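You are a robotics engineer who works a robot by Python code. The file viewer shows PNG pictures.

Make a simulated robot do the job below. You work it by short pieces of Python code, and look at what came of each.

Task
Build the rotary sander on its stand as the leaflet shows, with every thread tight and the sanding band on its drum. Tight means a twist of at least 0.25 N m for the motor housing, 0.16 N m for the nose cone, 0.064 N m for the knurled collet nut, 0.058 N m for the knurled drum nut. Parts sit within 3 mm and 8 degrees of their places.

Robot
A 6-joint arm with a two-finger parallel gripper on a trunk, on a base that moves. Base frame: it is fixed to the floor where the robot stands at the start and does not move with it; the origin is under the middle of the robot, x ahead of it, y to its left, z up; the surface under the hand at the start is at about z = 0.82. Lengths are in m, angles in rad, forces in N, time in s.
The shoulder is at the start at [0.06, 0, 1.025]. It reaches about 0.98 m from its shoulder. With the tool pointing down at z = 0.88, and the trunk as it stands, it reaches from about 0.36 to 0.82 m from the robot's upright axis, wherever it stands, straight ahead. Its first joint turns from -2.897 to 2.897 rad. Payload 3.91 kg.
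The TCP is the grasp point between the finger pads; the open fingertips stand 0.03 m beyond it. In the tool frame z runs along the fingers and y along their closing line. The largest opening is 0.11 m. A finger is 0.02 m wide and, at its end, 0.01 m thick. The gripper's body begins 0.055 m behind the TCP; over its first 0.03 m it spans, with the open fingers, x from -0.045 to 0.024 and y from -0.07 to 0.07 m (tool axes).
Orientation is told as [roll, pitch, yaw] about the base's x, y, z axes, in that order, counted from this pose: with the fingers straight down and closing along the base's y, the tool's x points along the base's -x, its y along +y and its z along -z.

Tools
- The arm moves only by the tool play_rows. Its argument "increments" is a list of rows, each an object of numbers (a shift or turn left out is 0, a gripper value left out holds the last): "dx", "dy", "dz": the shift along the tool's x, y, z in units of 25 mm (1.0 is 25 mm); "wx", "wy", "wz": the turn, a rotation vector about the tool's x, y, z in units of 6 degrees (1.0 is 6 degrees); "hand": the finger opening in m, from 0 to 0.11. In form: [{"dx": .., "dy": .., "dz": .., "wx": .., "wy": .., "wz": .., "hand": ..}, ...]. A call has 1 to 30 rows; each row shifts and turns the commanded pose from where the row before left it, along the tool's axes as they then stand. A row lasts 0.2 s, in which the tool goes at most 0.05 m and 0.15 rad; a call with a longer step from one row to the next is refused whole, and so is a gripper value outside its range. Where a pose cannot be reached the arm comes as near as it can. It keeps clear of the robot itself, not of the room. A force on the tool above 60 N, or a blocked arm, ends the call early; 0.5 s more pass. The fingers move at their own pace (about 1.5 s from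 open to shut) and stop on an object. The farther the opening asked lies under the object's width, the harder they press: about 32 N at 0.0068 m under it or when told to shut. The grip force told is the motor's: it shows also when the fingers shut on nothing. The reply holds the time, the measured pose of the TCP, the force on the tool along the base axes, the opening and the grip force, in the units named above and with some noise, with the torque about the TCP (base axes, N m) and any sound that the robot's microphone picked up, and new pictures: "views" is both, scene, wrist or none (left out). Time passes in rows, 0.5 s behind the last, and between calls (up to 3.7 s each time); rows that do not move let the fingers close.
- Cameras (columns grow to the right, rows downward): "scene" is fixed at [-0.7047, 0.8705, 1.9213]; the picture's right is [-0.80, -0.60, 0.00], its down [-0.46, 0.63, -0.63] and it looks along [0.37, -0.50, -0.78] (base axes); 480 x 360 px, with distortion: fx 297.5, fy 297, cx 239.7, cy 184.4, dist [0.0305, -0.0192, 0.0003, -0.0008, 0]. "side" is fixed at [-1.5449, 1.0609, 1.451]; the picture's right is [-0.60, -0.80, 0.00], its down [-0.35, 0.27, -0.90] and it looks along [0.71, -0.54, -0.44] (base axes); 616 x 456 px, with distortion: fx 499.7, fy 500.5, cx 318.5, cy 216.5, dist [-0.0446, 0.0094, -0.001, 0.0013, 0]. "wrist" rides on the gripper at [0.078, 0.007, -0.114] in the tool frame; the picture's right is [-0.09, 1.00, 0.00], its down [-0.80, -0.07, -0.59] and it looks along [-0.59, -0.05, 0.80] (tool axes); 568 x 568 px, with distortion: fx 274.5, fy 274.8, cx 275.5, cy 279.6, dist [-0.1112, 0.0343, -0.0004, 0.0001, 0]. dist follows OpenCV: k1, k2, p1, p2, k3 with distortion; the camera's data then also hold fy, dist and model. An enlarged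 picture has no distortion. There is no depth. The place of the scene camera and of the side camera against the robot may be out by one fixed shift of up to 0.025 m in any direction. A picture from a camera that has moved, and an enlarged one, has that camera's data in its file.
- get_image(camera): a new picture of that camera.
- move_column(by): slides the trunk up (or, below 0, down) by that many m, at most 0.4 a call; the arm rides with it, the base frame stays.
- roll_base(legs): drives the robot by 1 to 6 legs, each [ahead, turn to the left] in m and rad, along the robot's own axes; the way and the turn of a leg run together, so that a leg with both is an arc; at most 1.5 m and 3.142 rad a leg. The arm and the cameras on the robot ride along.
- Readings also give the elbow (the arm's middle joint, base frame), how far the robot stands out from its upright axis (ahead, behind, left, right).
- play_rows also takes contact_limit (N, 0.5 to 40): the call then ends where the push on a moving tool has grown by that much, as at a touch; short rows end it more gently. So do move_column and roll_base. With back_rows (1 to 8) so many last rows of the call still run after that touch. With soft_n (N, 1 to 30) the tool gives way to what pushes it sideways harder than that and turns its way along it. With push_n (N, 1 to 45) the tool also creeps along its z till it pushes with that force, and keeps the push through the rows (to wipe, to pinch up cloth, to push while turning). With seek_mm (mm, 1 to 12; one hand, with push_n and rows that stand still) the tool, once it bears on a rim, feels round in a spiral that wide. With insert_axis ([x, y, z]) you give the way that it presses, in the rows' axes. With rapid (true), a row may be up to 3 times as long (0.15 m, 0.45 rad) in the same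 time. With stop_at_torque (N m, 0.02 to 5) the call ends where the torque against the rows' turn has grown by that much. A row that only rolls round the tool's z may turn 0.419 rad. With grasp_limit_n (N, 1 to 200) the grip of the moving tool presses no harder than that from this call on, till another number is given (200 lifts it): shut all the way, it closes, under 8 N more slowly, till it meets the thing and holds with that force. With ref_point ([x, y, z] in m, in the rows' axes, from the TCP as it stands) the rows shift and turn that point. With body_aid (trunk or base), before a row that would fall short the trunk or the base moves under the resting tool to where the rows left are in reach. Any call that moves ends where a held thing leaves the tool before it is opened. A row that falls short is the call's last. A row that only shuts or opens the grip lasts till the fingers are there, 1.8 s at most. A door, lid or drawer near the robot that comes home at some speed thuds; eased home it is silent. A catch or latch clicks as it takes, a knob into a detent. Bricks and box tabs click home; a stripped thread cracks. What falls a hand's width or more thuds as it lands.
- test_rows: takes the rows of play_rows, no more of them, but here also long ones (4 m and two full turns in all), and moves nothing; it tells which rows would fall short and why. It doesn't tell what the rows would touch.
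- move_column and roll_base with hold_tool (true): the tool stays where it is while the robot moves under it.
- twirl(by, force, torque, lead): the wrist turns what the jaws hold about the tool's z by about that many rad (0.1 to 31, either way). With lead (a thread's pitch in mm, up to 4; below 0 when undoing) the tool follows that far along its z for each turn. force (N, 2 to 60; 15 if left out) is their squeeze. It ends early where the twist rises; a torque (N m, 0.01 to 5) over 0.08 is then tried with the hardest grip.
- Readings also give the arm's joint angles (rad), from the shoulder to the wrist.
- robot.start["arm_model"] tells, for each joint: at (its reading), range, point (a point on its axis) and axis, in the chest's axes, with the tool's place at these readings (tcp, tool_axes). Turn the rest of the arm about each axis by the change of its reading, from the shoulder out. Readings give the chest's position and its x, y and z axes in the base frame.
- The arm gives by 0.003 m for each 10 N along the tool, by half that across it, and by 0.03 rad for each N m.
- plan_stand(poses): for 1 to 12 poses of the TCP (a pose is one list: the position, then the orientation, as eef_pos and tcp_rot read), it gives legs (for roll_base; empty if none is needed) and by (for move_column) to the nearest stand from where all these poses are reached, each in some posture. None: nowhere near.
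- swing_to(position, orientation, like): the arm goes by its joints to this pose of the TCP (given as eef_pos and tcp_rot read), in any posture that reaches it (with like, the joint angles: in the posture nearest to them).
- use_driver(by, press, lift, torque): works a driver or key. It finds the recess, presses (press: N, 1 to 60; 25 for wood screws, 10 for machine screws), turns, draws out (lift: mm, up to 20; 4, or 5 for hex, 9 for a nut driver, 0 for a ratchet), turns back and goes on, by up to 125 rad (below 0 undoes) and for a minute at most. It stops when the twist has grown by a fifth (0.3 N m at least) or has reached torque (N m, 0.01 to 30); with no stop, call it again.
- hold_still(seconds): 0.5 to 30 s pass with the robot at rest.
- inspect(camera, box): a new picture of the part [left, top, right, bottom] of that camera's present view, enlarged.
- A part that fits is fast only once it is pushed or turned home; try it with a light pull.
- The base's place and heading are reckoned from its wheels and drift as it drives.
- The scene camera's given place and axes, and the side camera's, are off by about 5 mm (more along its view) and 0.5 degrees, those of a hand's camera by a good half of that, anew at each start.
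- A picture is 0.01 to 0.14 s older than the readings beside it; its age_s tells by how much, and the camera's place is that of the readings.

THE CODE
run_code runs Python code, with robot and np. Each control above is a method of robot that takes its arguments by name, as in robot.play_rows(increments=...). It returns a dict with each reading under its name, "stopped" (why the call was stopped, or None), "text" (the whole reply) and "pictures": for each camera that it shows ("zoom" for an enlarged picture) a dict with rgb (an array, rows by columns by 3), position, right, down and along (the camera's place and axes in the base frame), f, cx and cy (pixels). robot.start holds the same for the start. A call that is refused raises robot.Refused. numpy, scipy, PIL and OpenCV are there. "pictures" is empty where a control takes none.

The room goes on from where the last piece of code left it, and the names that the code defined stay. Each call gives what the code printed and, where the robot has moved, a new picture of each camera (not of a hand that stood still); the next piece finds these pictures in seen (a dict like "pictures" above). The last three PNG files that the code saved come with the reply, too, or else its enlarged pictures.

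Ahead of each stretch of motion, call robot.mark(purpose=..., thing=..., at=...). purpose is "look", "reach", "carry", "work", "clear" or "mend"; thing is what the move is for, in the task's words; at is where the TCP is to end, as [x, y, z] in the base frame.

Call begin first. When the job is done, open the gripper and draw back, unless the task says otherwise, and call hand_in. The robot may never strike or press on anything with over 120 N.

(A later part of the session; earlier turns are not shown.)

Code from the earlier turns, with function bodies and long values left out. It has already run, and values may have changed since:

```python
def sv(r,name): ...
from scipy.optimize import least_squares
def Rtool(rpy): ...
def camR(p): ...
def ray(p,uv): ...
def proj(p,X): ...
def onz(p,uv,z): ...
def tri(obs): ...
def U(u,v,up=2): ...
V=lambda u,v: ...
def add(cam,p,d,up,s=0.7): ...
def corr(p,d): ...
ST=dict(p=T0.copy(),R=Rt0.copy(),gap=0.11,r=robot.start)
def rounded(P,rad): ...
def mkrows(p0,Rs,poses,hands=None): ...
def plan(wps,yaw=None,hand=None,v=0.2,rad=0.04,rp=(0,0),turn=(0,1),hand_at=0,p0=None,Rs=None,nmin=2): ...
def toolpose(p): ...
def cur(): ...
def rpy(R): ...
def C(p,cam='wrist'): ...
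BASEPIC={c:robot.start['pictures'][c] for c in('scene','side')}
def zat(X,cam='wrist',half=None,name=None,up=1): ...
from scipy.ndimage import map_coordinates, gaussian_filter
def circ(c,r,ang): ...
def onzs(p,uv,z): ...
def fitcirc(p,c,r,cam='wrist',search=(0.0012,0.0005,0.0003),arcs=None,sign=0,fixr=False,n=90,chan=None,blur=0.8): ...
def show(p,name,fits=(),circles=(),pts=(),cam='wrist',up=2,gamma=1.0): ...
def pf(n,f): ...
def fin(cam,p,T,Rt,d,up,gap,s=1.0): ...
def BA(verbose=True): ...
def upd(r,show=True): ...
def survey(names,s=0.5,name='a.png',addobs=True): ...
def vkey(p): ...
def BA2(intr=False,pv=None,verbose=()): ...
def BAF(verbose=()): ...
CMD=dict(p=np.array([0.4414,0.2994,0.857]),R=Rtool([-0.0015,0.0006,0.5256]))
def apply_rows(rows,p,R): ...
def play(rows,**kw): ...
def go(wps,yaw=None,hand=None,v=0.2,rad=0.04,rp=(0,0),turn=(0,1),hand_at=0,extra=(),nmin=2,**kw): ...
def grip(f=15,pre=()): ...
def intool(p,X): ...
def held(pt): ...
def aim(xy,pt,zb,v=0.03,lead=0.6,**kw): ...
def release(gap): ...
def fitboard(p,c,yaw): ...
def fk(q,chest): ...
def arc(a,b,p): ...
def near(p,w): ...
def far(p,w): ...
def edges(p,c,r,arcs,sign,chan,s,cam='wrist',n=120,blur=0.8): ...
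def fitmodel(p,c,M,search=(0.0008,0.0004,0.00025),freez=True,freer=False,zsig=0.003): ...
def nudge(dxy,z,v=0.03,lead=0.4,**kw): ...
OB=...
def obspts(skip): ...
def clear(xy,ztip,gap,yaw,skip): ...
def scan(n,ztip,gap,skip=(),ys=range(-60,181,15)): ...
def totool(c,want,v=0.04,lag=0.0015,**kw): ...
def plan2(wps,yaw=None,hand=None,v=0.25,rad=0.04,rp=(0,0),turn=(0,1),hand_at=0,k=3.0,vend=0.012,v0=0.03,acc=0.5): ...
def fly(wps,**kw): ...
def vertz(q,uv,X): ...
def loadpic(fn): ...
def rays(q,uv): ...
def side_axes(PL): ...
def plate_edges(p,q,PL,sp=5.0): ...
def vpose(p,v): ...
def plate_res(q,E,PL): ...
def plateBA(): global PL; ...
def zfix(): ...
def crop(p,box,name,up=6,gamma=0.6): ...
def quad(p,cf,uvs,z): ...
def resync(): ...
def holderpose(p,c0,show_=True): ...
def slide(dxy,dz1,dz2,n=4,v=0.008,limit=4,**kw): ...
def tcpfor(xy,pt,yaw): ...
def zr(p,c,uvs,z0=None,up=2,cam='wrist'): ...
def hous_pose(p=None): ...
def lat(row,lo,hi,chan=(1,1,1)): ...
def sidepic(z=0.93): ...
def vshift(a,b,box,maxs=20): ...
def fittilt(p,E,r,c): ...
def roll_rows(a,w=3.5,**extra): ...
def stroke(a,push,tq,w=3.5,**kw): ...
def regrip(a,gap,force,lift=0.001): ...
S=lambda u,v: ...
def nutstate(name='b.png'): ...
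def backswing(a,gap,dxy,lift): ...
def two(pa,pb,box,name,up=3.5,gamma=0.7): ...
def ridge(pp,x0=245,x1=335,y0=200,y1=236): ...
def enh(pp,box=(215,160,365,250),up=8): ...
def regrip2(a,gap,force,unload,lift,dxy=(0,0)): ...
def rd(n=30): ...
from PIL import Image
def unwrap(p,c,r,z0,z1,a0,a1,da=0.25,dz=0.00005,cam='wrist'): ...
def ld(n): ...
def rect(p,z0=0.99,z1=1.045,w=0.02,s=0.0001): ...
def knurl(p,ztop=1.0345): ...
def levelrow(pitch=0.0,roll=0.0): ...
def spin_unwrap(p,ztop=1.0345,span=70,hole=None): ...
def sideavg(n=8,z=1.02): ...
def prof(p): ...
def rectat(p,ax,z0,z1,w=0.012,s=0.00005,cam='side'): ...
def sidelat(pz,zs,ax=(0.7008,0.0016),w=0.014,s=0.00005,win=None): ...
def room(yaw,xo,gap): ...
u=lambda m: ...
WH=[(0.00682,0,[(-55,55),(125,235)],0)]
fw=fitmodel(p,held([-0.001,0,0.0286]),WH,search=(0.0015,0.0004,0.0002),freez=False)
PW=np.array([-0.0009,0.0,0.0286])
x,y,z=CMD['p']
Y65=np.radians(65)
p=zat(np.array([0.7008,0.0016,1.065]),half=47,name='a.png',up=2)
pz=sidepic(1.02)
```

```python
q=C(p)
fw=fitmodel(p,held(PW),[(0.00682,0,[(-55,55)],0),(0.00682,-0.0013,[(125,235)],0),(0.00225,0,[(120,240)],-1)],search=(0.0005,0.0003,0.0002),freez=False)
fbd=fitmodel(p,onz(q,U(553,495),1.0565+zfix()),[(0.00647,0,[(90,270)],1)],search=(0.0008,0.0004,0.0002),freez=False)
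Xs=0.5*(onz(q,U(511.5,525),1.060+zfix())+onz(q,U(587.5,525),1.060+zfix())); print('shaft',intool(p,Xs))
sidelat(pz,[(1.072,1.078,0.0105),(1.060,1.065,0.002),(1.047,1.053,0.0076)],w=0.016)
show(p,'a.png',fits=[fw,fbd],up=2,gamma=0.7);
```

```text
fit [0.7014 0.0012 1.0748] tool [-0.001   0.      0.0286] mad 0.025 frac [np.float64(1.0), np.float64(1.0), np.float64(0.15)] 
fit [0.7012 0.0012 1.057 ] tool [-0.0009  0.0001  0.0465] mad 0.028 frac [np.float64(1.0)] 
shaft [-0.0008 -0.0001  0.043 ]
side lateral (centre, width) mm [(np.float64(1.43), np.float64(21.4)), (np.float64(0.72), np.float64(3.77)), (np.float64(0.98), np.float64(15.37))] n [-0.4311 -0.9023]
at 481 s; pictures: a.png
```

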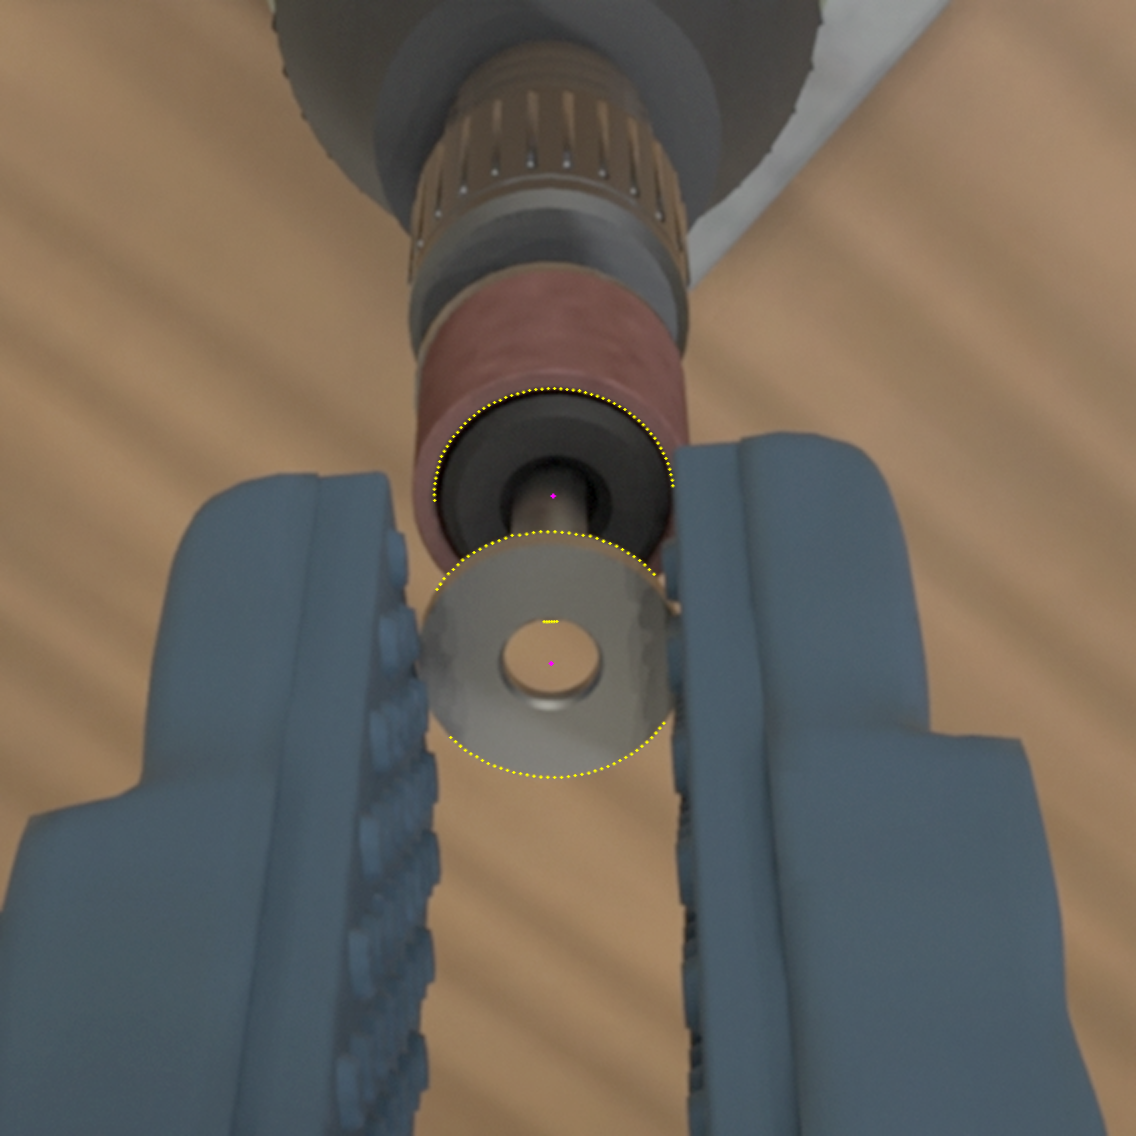

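```python
r=nudge((0.0,0.0),CMD['p'][2]-0.0085,v=0.02,contact_limit=2.0,views='wrist')
p=zat(np.array([0.7008,0.0016,1.062]),half=47)
fw=fitmodel(p,held(PW),[(0.00682,0,[(-55,55)],0),(0.00682,-0.0013,[(125,235)],0)],search=(0.0012,0.0003,0.0002),freez=False)
show(p,'a.png',fits=[fw],up=2,gamma=0.7);
pz=sidepic(1.02); Image.fromarray(rectat(pz,[0.7008,0.0016],1.04,1.085,w=0.02)).save('b.png')
```

```text
t 482.8 TCP [0.7018 0.0007 1.0948] rpy [ 0.0056 -0.0032  1.1308] | eef [0.7009, 0.0004, 1.0949] F [0.2, 0.2, -0.2] T [0.02, -0.03, 0.02] gap 0.0122 grip 3.8 stop stopped in row 3: the force on the tool changed by as much as was asked; the commanded pose now lies on the row's line, as far along as the tool got
  >> stopped in row 3: the force on the tool changed by as much as was asked; the commanded pose now lies on the row's line, as far along as the tool got
   err mm [ 1.8249 -0.3542  0.    ] cmd rpy [0.     0.     1.1345]
fit [0.7021 0.0017 1.0662] tool [-0.0009 -0.      0.0286] mad 0.063 frac [np.float64(0.7), np.float64(0.54)]
at 483 s; pictures: scene, wrist, side, a.png, b.png
```

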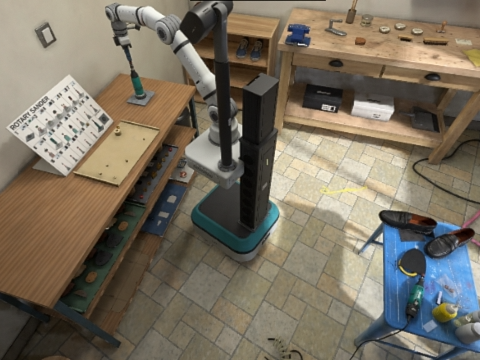

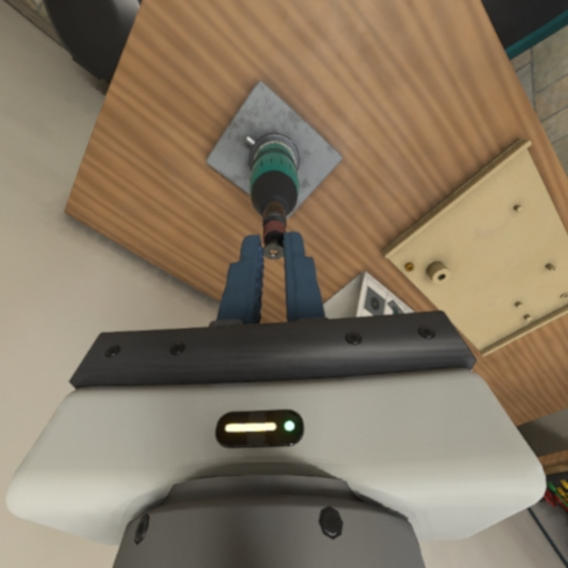

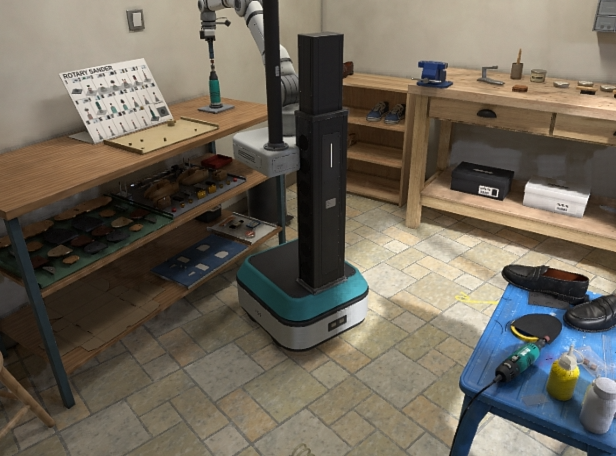

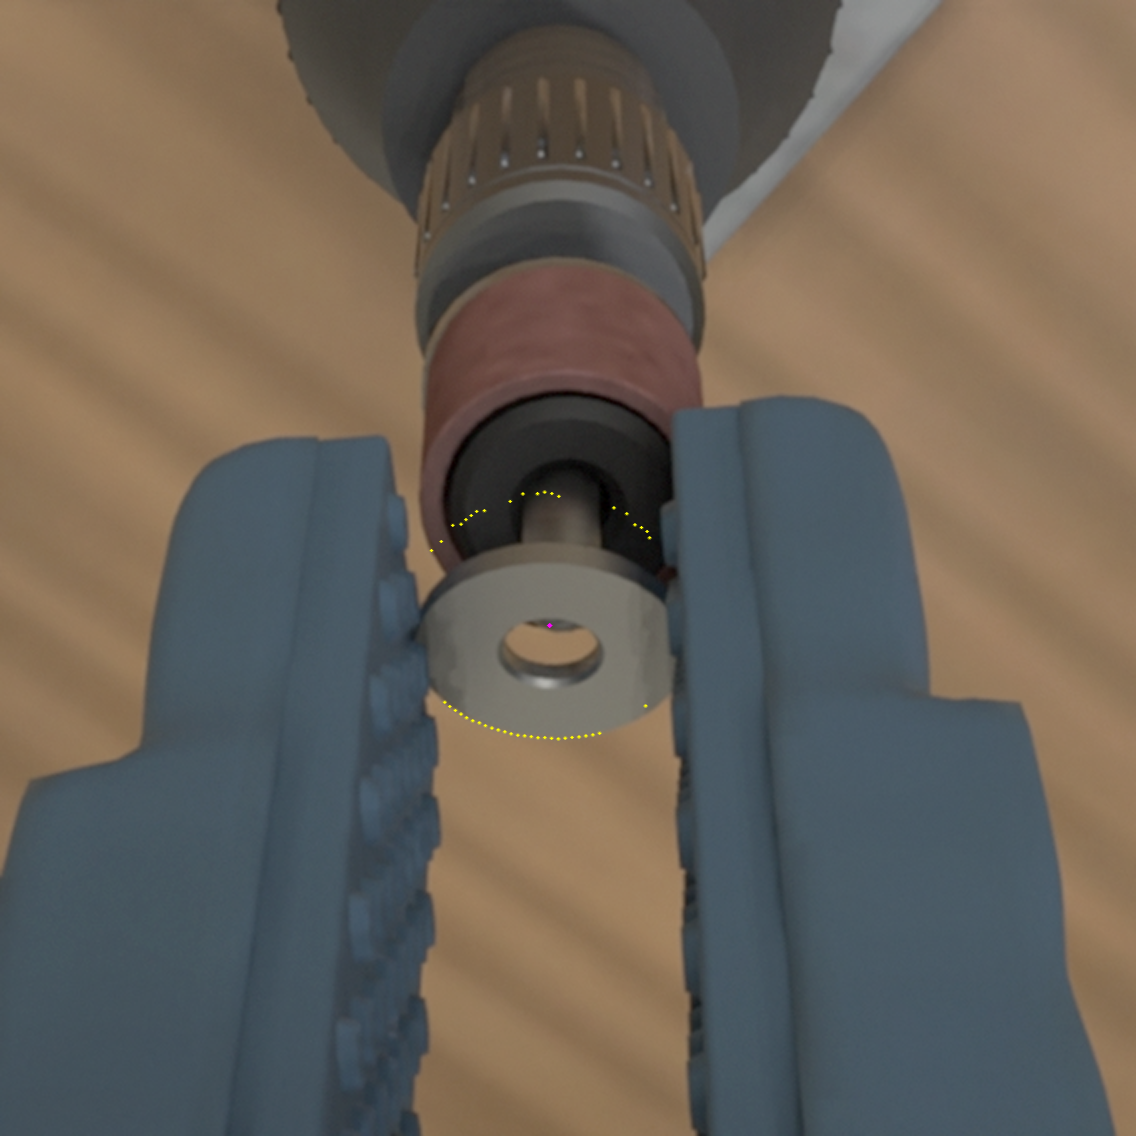

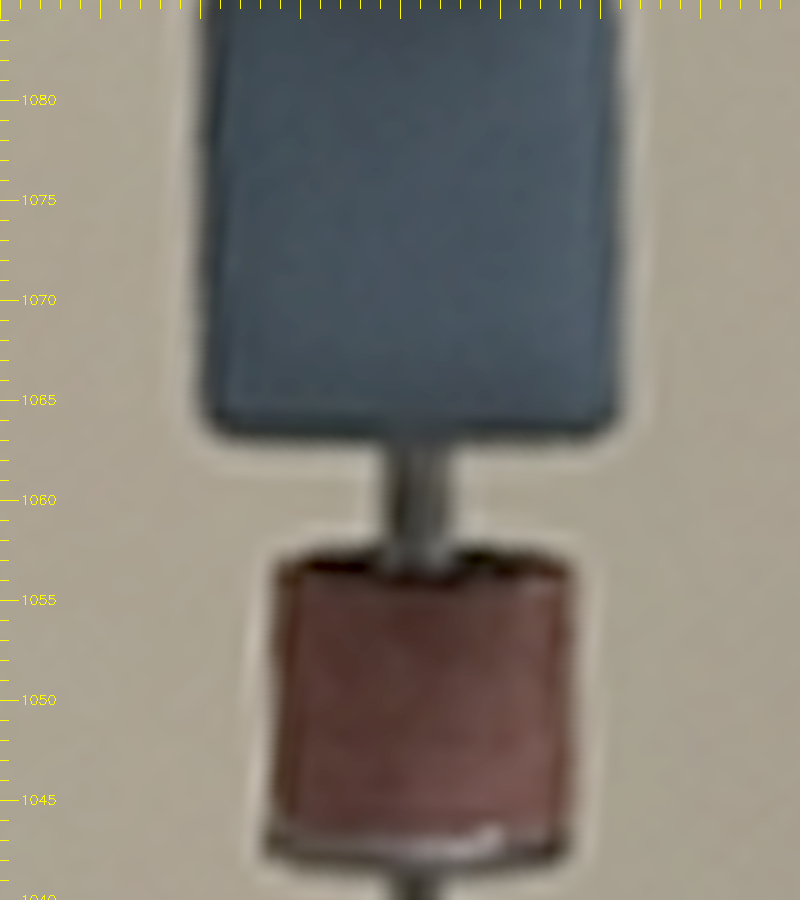

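```python
q=C(p)
def ell_edges(p,cuv,a,b,angs,s=10,chan=None):
    im=gaussian_filter(p['rgb'].astype(float),(0.8,0.8,0)); out=[]
    for t in np.radians(angs):
        d=np.array([a*np.cos(t),b*np.sin(t)]); n=np.array([np.cos(t)/a,np.sin(t)/b]); n/=np.linalg.norm(n); k=np.linspace(-s,s,41)/2
        P=np.array(cuv)+d+k[:,None]*n; v=np.stack([map_coordinates(im[...,c],[P[:,1],P[:,0]],order=3) for c in range(3)],-1); g=np.linalg.norm(np.gradient(v,axis=0),axis=1); i=np.argmax(g[1:-1])+1
        out.append(P[i])
    return np.array(out)
E=np.vstack([ell_edges(p,U(551,649),68,44.5,np.arange(35,146,5),s=6),ell_edges(p,U(551,649),68,43.5,np.arange(220,321,5),s=6)])
def fittilt2(p,E,r,c,n0):
    q=C(p); D=np.array([ray(q,e) for e in E]); o=q['position']
    def f(x):
        n=np.array([x[3],x[4],1.]); n/=np.linalg.norm(n); t=((x[:3]-o)@n)/(D@n); X=o+D*t[:,None]
        return np.linalg.norm(X-x[:3],axis=1)-r
    s=least_squares(f,np.r_[c,n0],x_scale=[1e-3]*3+[.02]*2,loss='cauchy',f_scale=5e-5); n=np.r_[s.x[3:],1]; n/=np.linalg.norm(n)
    print('centre',s.x[:3],'tool',intool(p,s.x[:3]),'normal in tool',ST['R'].T@n,'mad %.3f'%(1000*np.median(abs(s.fun)))); return s.x
n0=-0.38*ST['R'][:2,0]
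x_=fittilt2(p,E,0.00682,held([-0.001,0,0.026]),n0)
fbd=fitmodel(p,onz(q,U(562,500),1.0565+zfix()),[(0.00647,0,[(100,260)],1)],search=(0.0008,0.0004,0.0002),freez=False)
Xs=0.5*(onz(q,U(523,535),1.060+zfix())+onz(q,U(601,535),1.060+zfix())); print('shaft',intool(p,Xs))
sidelat(pz,[(1.066,1.072,0.0105),(1.059,1.062,0.002),(1.047,1.053,0.0076)],w=0.016)
show(p,'a.png',fits=[dict(E=E,uv=proj(q,x_[:3])),fbd],up=2,gamma=0.7);
pp=zat(held([0,0,0.027]),half=20,name='b.png',up=2)
```

```text
centre [0.7026 0.0025 1.0674] tool [-0.0018 -0.0001  0.0274] normal in tool [-0.3206 -0.0518 -0.9458] mad 0.013
fit [0.7005 0.0005 1.0567] tool [0.0009 0.0009 0.0382] mad 0.010 frac [np.float64(0.91)] 
shaft [0.0008 0.0008 0.0347]
side lateral (centre, width) mm [(np.float64(0.48), np.float64(21.42)), (np.float64(0.84), np.float64(3.62)), (np.float64(1.15), np.float64(15.29))] n [-0.4311 -0.9023]
at 483 s; pictures: a.png, b.png
```

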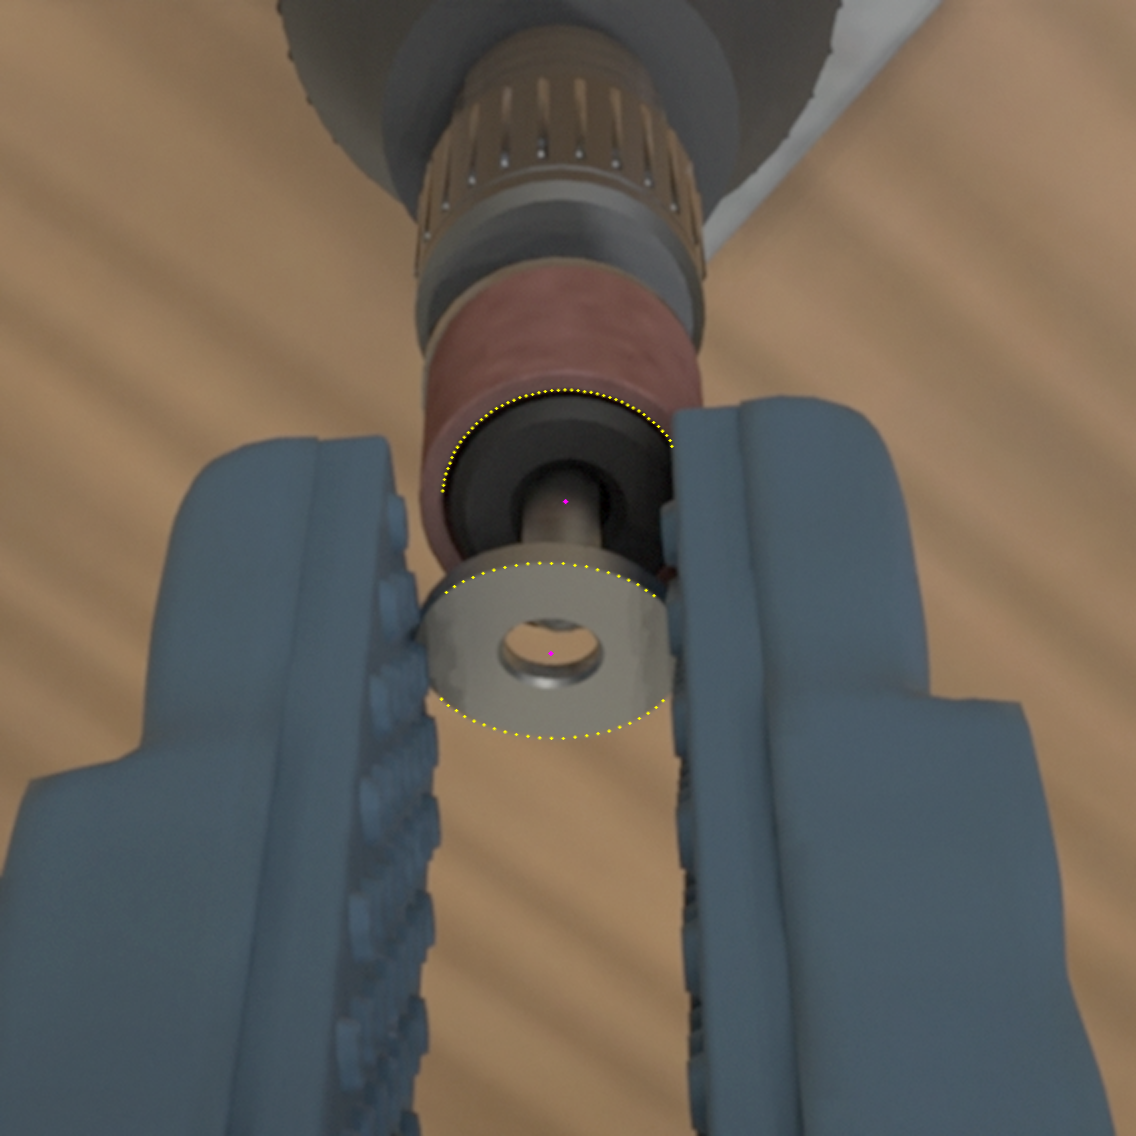

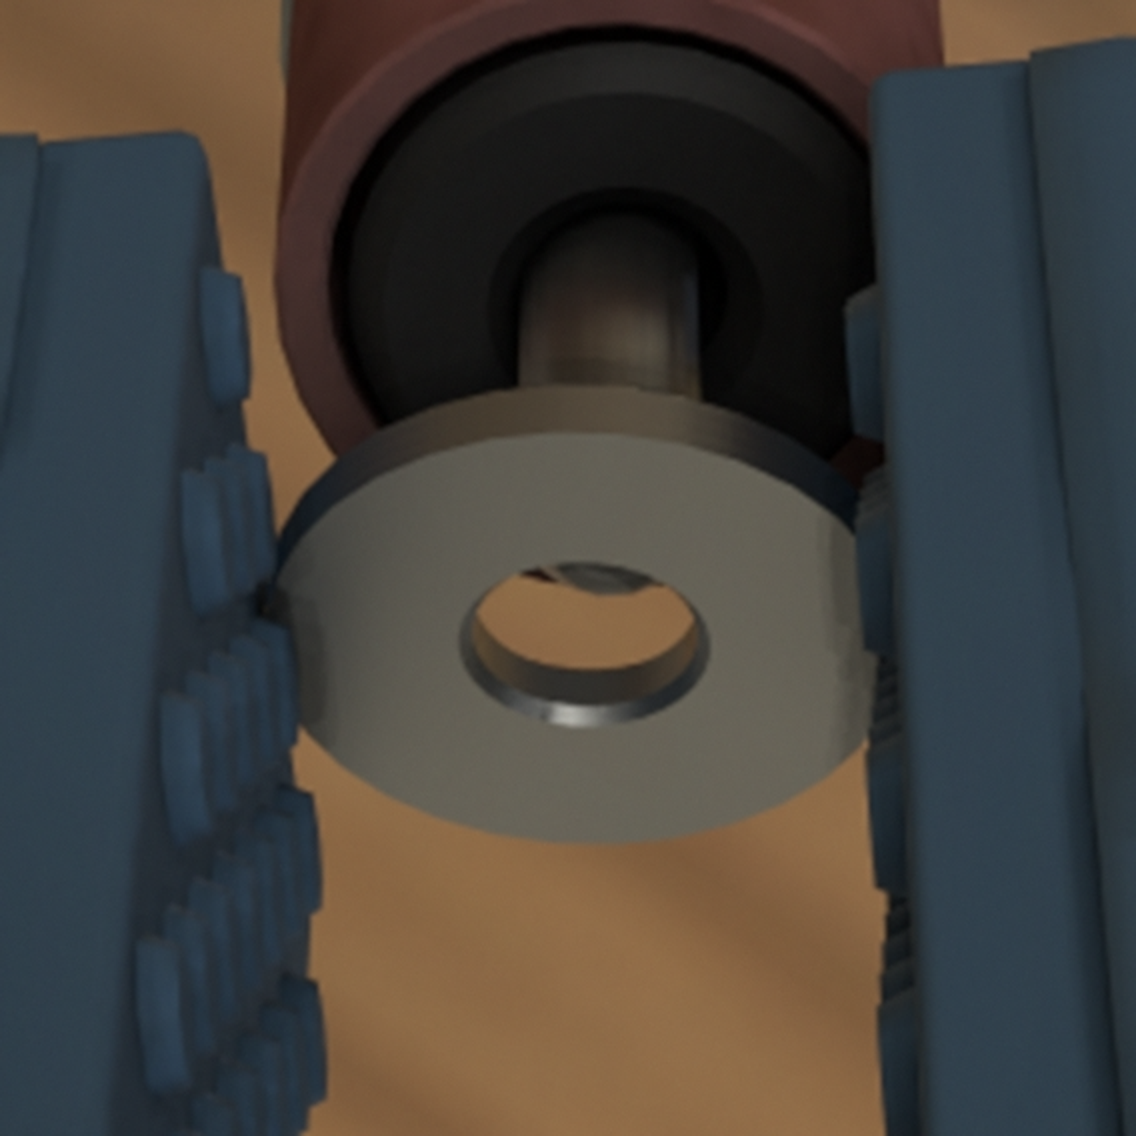

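```python
def wstate(n0=None):
    global p,pz,q
    p=zat(held([0,0,0.03]),half=47); q=C(p); pz=sidepic(1.02)
    fbd=fitmodel(p,[0.7008,0.0012,1.0565+zfix()],[(0.00647,0,[(110,250)],1)],search=(0.002,0.0005,0.0002),freez=False)
    sidelat(pz,[(1.067,1.072,0.0105),(1.0585,1.0605,0.002),(1.047,1.053,0.0076)],w=0.016)
    zat(held([0,0,0.028]),half=22,name='a.png',up=2)
    Image.fromarray(rectat(pz,[0.7008,0.0016],1.04,1.075,w=0.02)).save('b.png'); return fbd
r=play([dict(dx=u(0.0008),dy=u(0.0003)),dict(dx=u(0.0007),dy=u(0.0003))],views='wrist')
fbd=wstate()
```

```text
t 483.4 TCP [ 0.6997 -0.0015  1.0944] rpy [ 0.007  -0.0044  1.1304] | eef [0.6995, -0.0025, 1.0958] F [0.7, -1.1, 0.3] T [0.02, -0.02, 0.0] gap 0.0122 grip 3.6 stop None
   err mm [ 0.8355 -1.4754 -0.4191] cmd rpy [0.     0.     1.1345]
fit [ 0.6996 -0.0003  1.056 ] tool [-0.0008  0.0003  0.0384] mad 0.011 frac [np.float64(0.98)] 
side lateral (centre, width) mm [(np.float64(2.12), np.float64(21.24)), (np.float64(0.52), np.float64(3.72)), (np.float64(0.77), np.float64(15.36))] n [-0.4311 -0.9023]
at 483 s; pictures: scene, wrist, side, a.png, b.png
```

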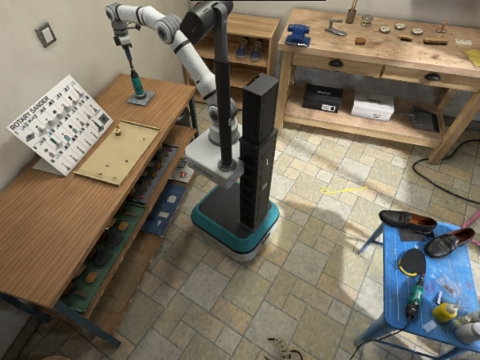

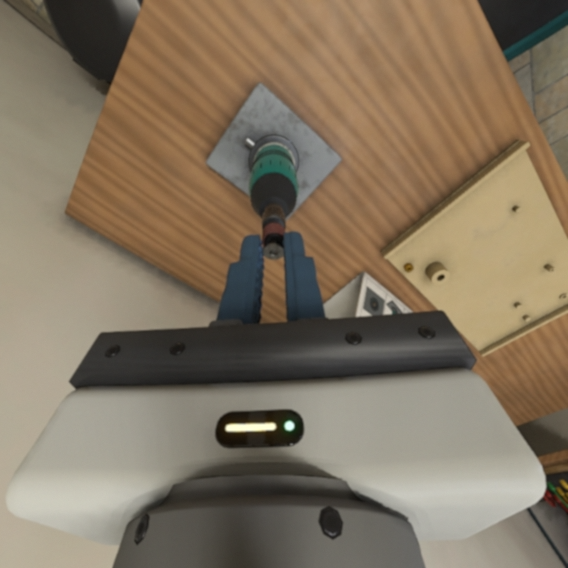

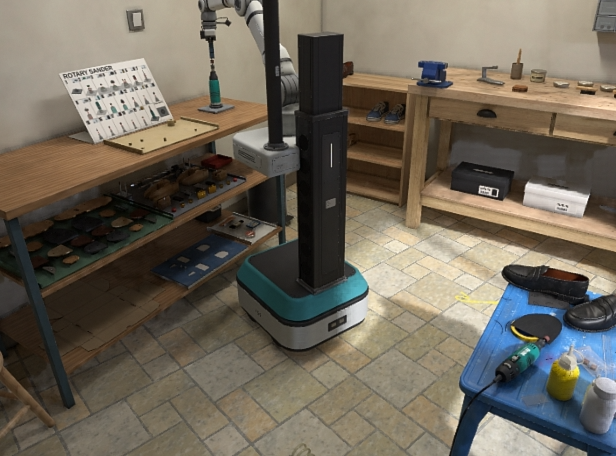

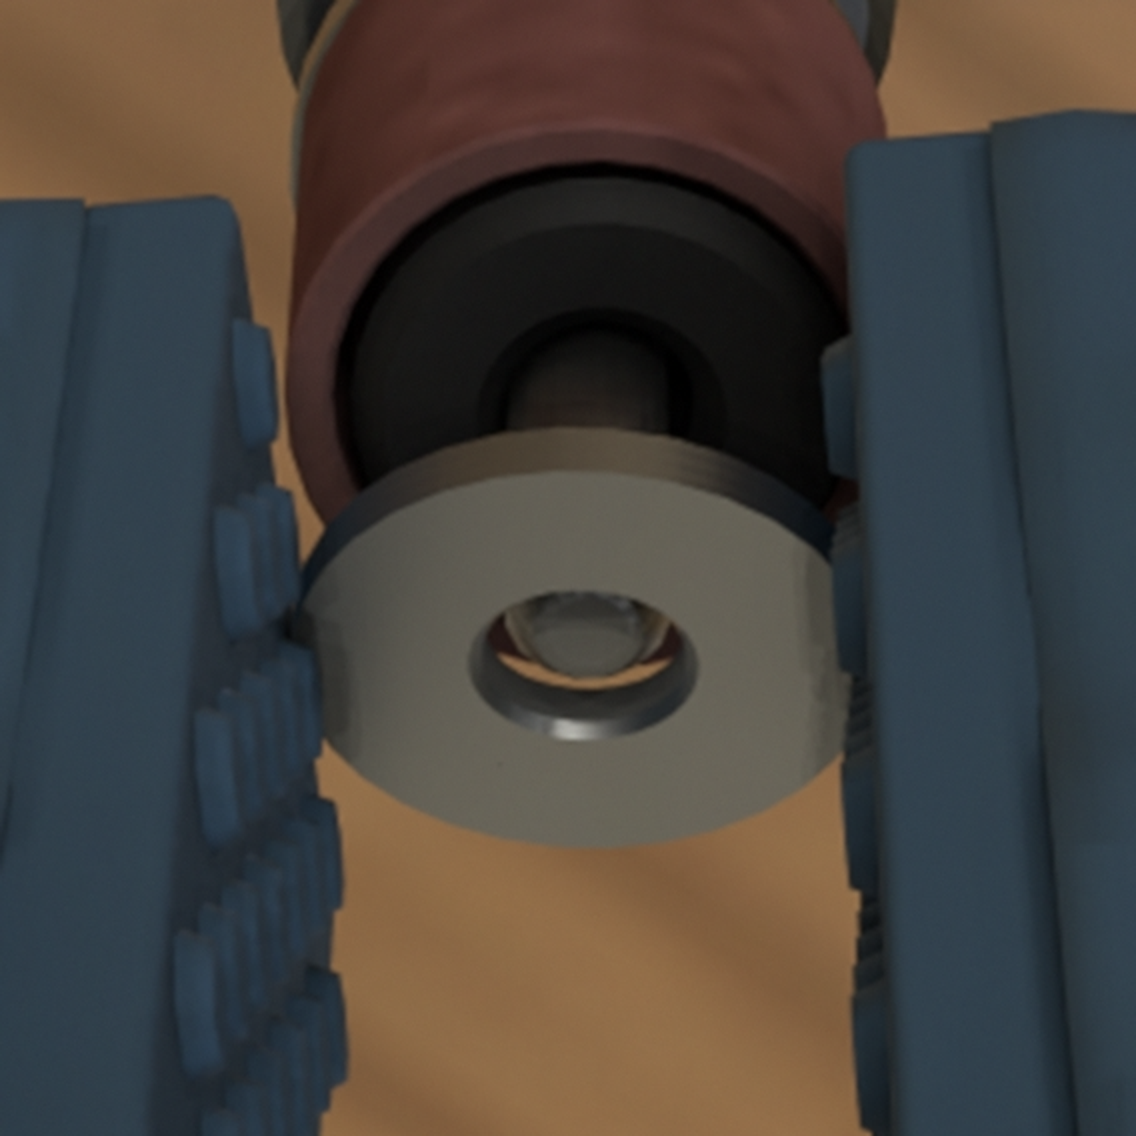

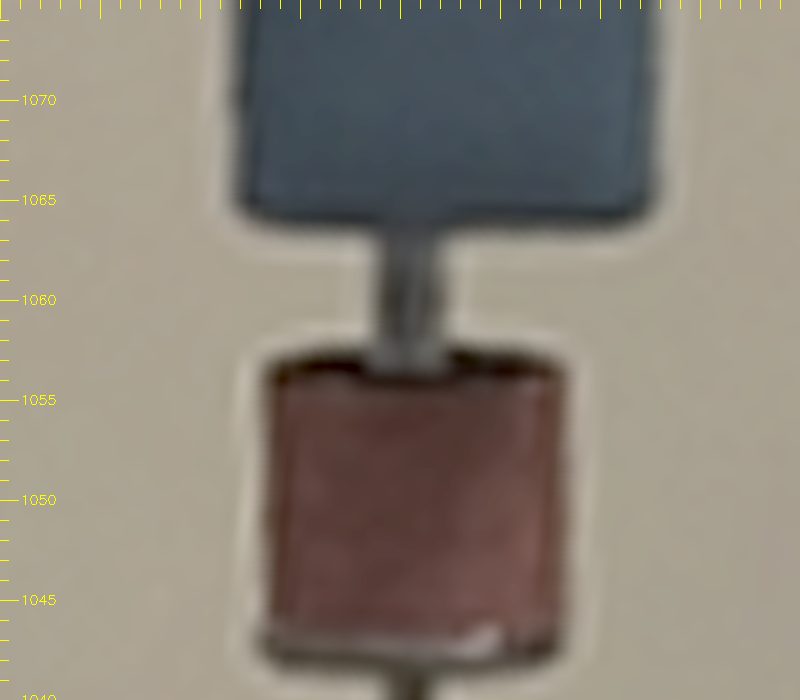

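```python
r=play([dict(dz=u(0.0013),dx=u(0.0002),dy=u(0.0001)),dict(dz=u(0.0014),dx=u(0.0002),dy=u(0.0001)),dict(dz=u(0.0013))],contact_limit=3.0,views='wrist')
fbd=wstate()
```

```text
t 484.3 TCP [ 0.7005 -0.0004  1.0933] rpy [ 0.0062 -0.0039  1.1305] | eef [0.6992, -0.003, 1.0939] F [-0.5, 0.1, 0.7] T [0.01, -0.02, 0.01] gap 0.0122 grip 3.5 stop None
   err mm [ 2.0476 -0.089   2.447 ] cmd rpy [0.     0.     1.1345]
fit [0.7008 0.0012 1.0564] tool [-0.0014  0.0001  0.0369] mad 0.019 frac [np.float64(0.98)] 
side lateral (centre, width) mm [(np.float64(2.39), np.float64(21.04)), (np.float64(1.47), np.float64(3.71)), (np.float64(1.85), np.float64(15.23))] n [-0.4311 -0.9023]
at 484 s; pictures: scene, wrist, side, a.png, b.png
```

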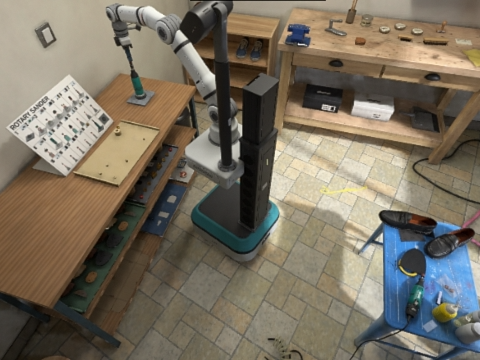

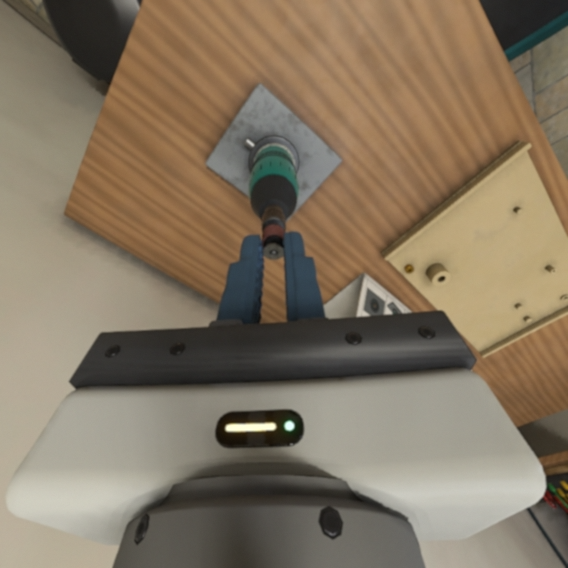

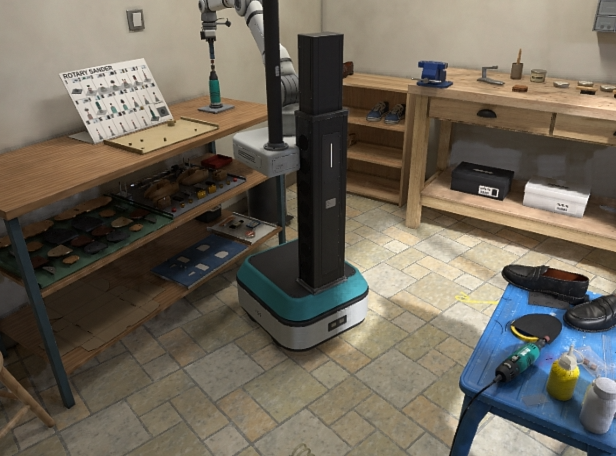

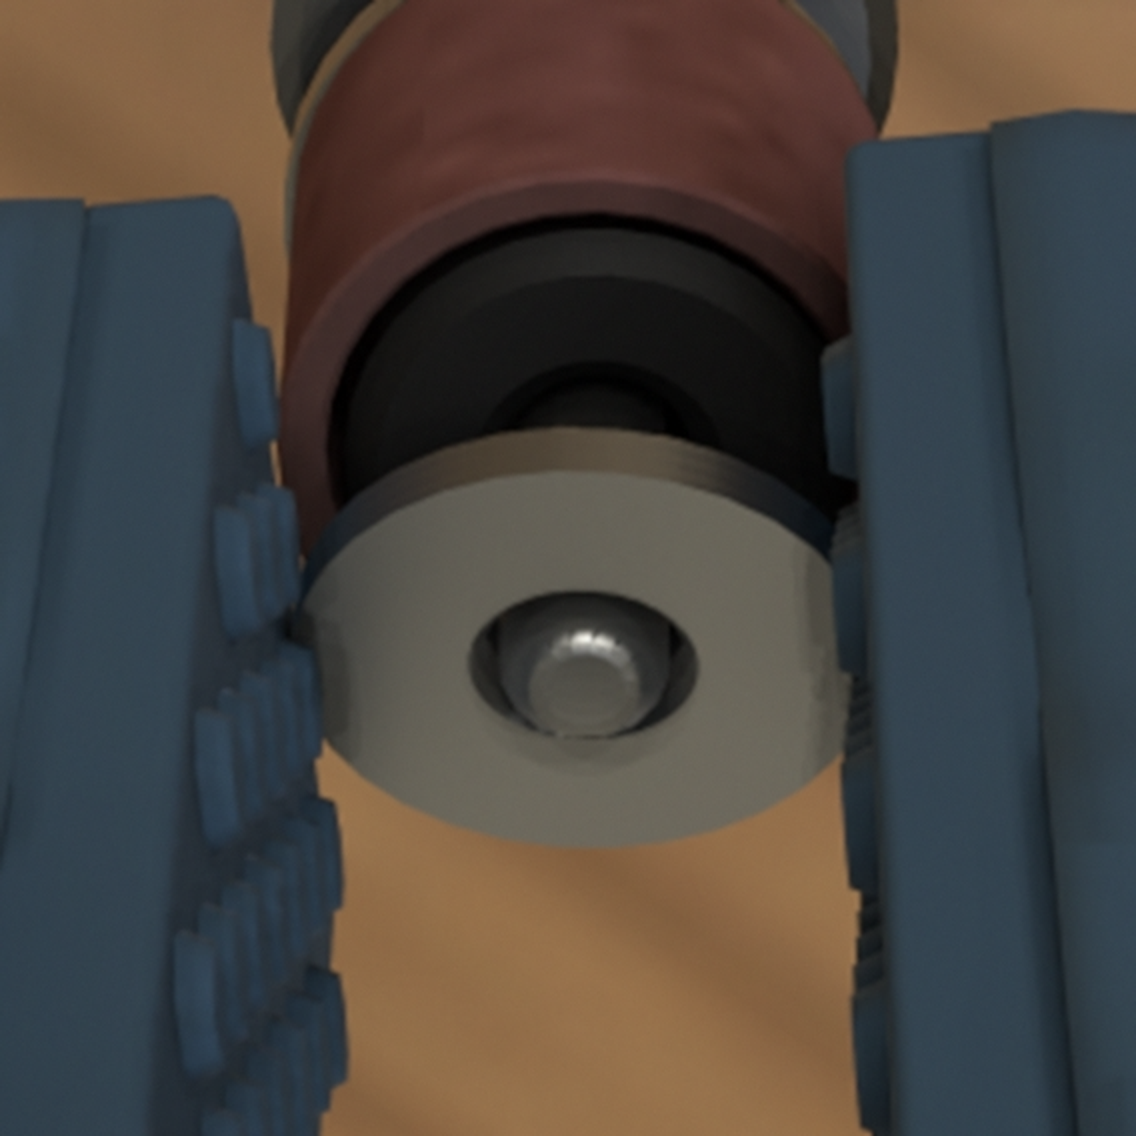

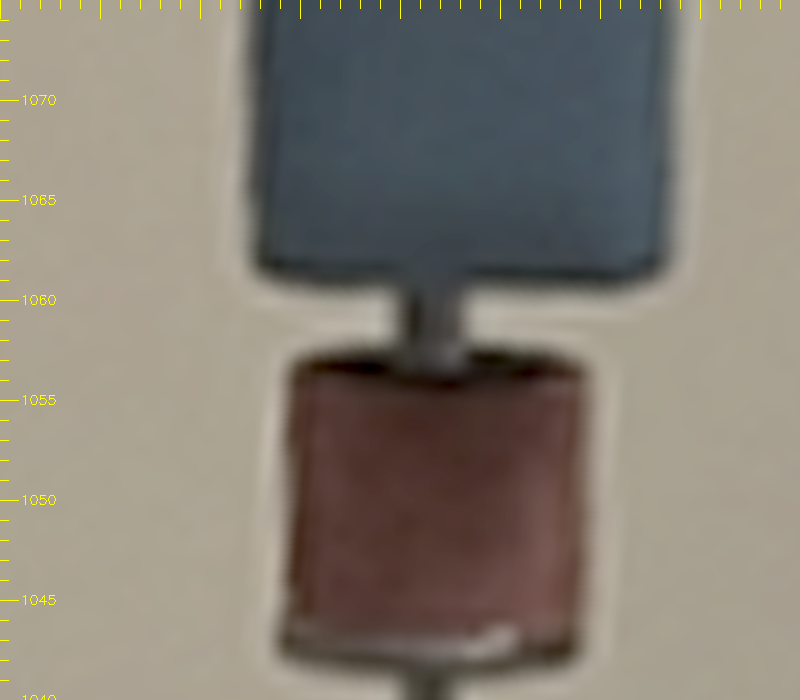

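```python
r=play([dict(dz=u(0.0018),dx=-u(0.0002)),dict(dz=u(0.0018),dx=-u(0.0002)),dict(dz=u(0.0016)),dict(dz=u(0.0012))],contact_limit=2.5,views='wrist')
fbd=wstate()
```

```text
t 485.3 TCP [ 0.6996 -0.0016  1.0873] rpy [ 0.0053 -0.0023  1.1311] | eef [0.6986, -0.0029, 1.0878] F [-0.4, 0.5, 1.5] T [0.02, -0.05, 0.03] gap 0.0122 grip 3.8 stop None
   err mm [ 0.9464 -1.6334  2.9269] cmd rpy [0.     0.     1.1345]
fit [ 0.6998 -0.0005  1.0565] tool [-0.001   0.0001  0.0309] mad 0.016 frac [np.float64(0.94)] 
side lateral (centre, width) mm [(np.float64(2.38), np.float64(21.03)), (np.float64(0.28), np.float64(1.76)), (np.float64(1.79), np.float64(15.25))] n [-0.4311 -0.9023]
at 485 s; pictures: scene, wrist, side, a.png, b.png
```

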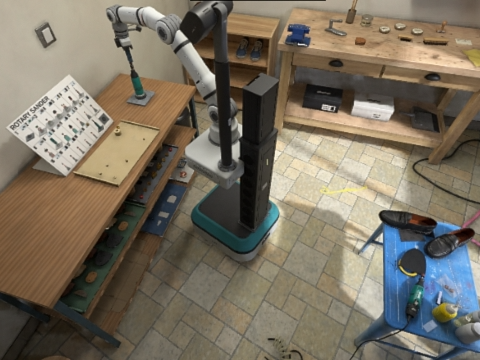

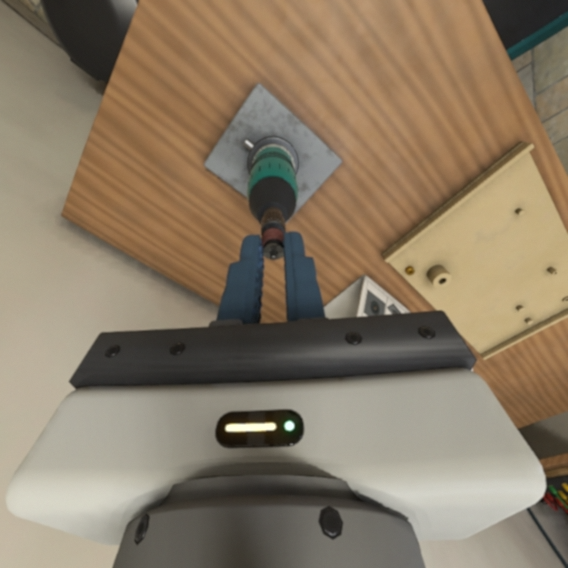

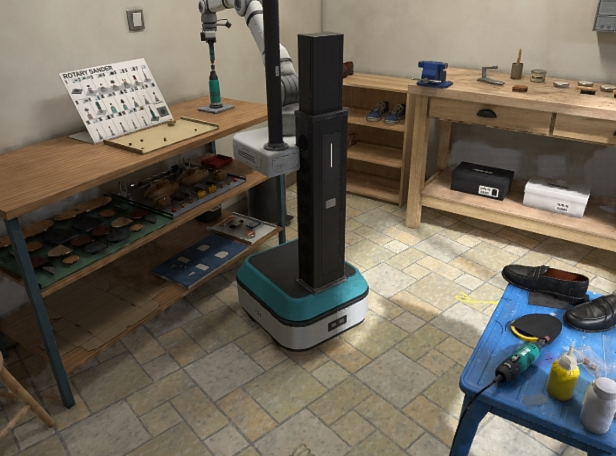

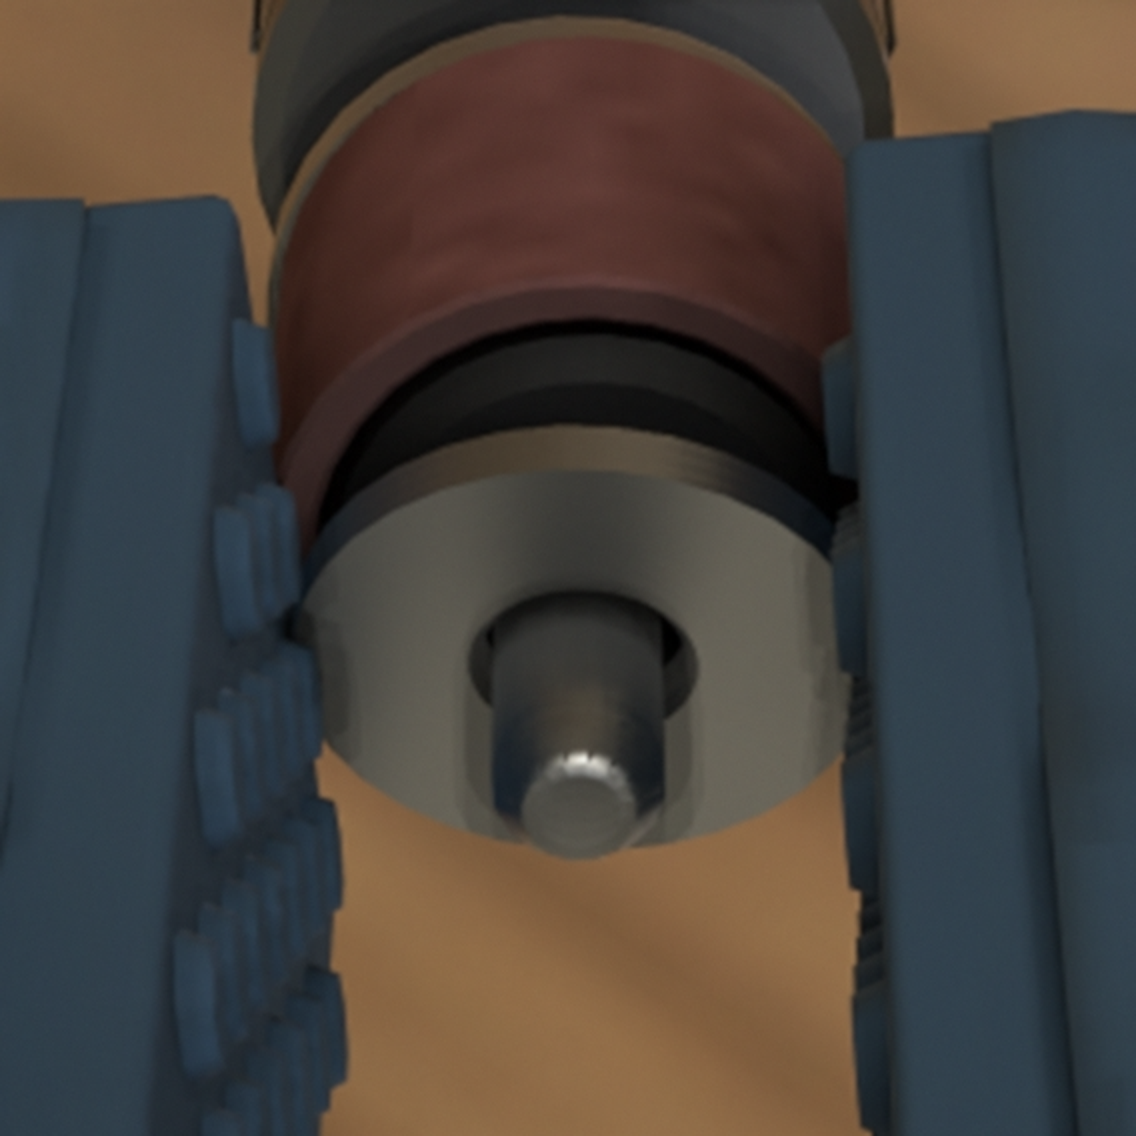

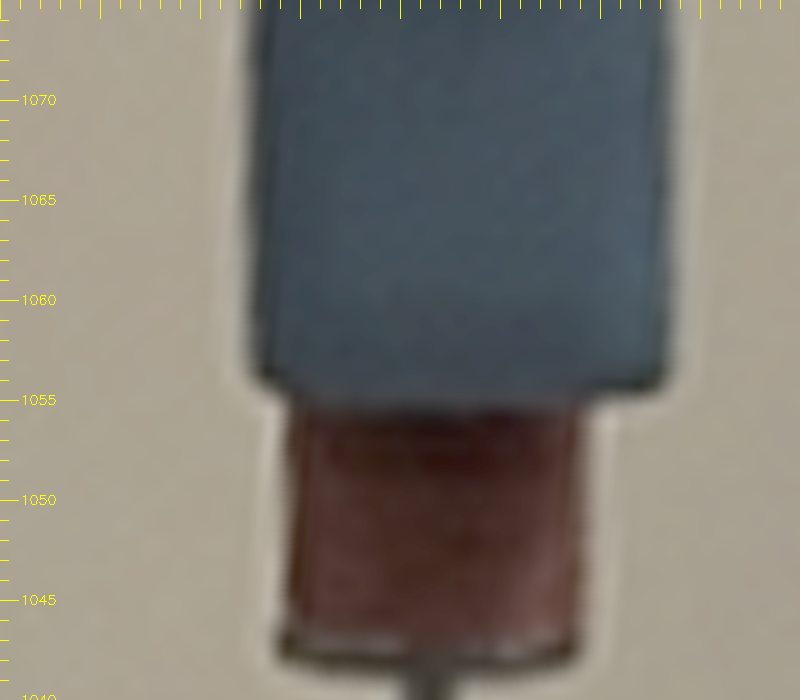

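```python
robot.mark(purpose='clear',thing='washer',at=[0.7008,0.0016,1.115])
r=play([dict(hand=0.0215)])
fbd=wstate()
# leaflet corners from both fixed cameras
def tri(a,b):
    A=np.zeros((3,3));B=np.zeros(3)
    for q_,uv in (a,b):
        d=ray(q_,uv); d/=np.linalg.norm(d); M=np.eye(3)-np.outer(d,d); A+=M; B+=M@q_['position']
    return np.linalg.solve(A,B)
qs_,qd_=C(BASEPIC['scene'],'scene'),C(BASEPIC['side'],'side')
print('bottom right',tri((qs_,(113.5,120.5)),(qd_,(172.5,117.5))),'top right',tri((qs_,(69,75)),(qd_,(144,58))))
```

```text
t 486.1 TCP [0.698  0.0005 1.0864] rpy [ 0.0045 -0.0029  1.1313] | eef [0.698, -0.0012, 1.0875] F [0.2, 0.4, 2.4] T [0.0, -0.02, 0.01] gap 0.0215 grip 0.1 stop None
  >> mean force: [-0.32, -0.07, 2.22]
   err mm [-0.6532  0.3979  1.9801] cmd rpy [0.     0.     1.1345]
fit [ 0.7016 -0.0002  1.0561] tool [-0.0008 -0.0037  0.0302] mad 0.044 frac [np.float64(0.68)] 
side lateral (centre, width) mm [(np.float64(2.14), np.float64(21.27)), (np.float64(-0.64), np.float64(4.9)), (np.float64(0.86), np.float64(15.39))] n [-0.4311 -0.9023]
bottom right [0.6544 0.2453 0.8321] top right [0.7933 0.2949 1.085 ]
at 486 s; pictures: scene, wrist, side, a.png, b.png
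```

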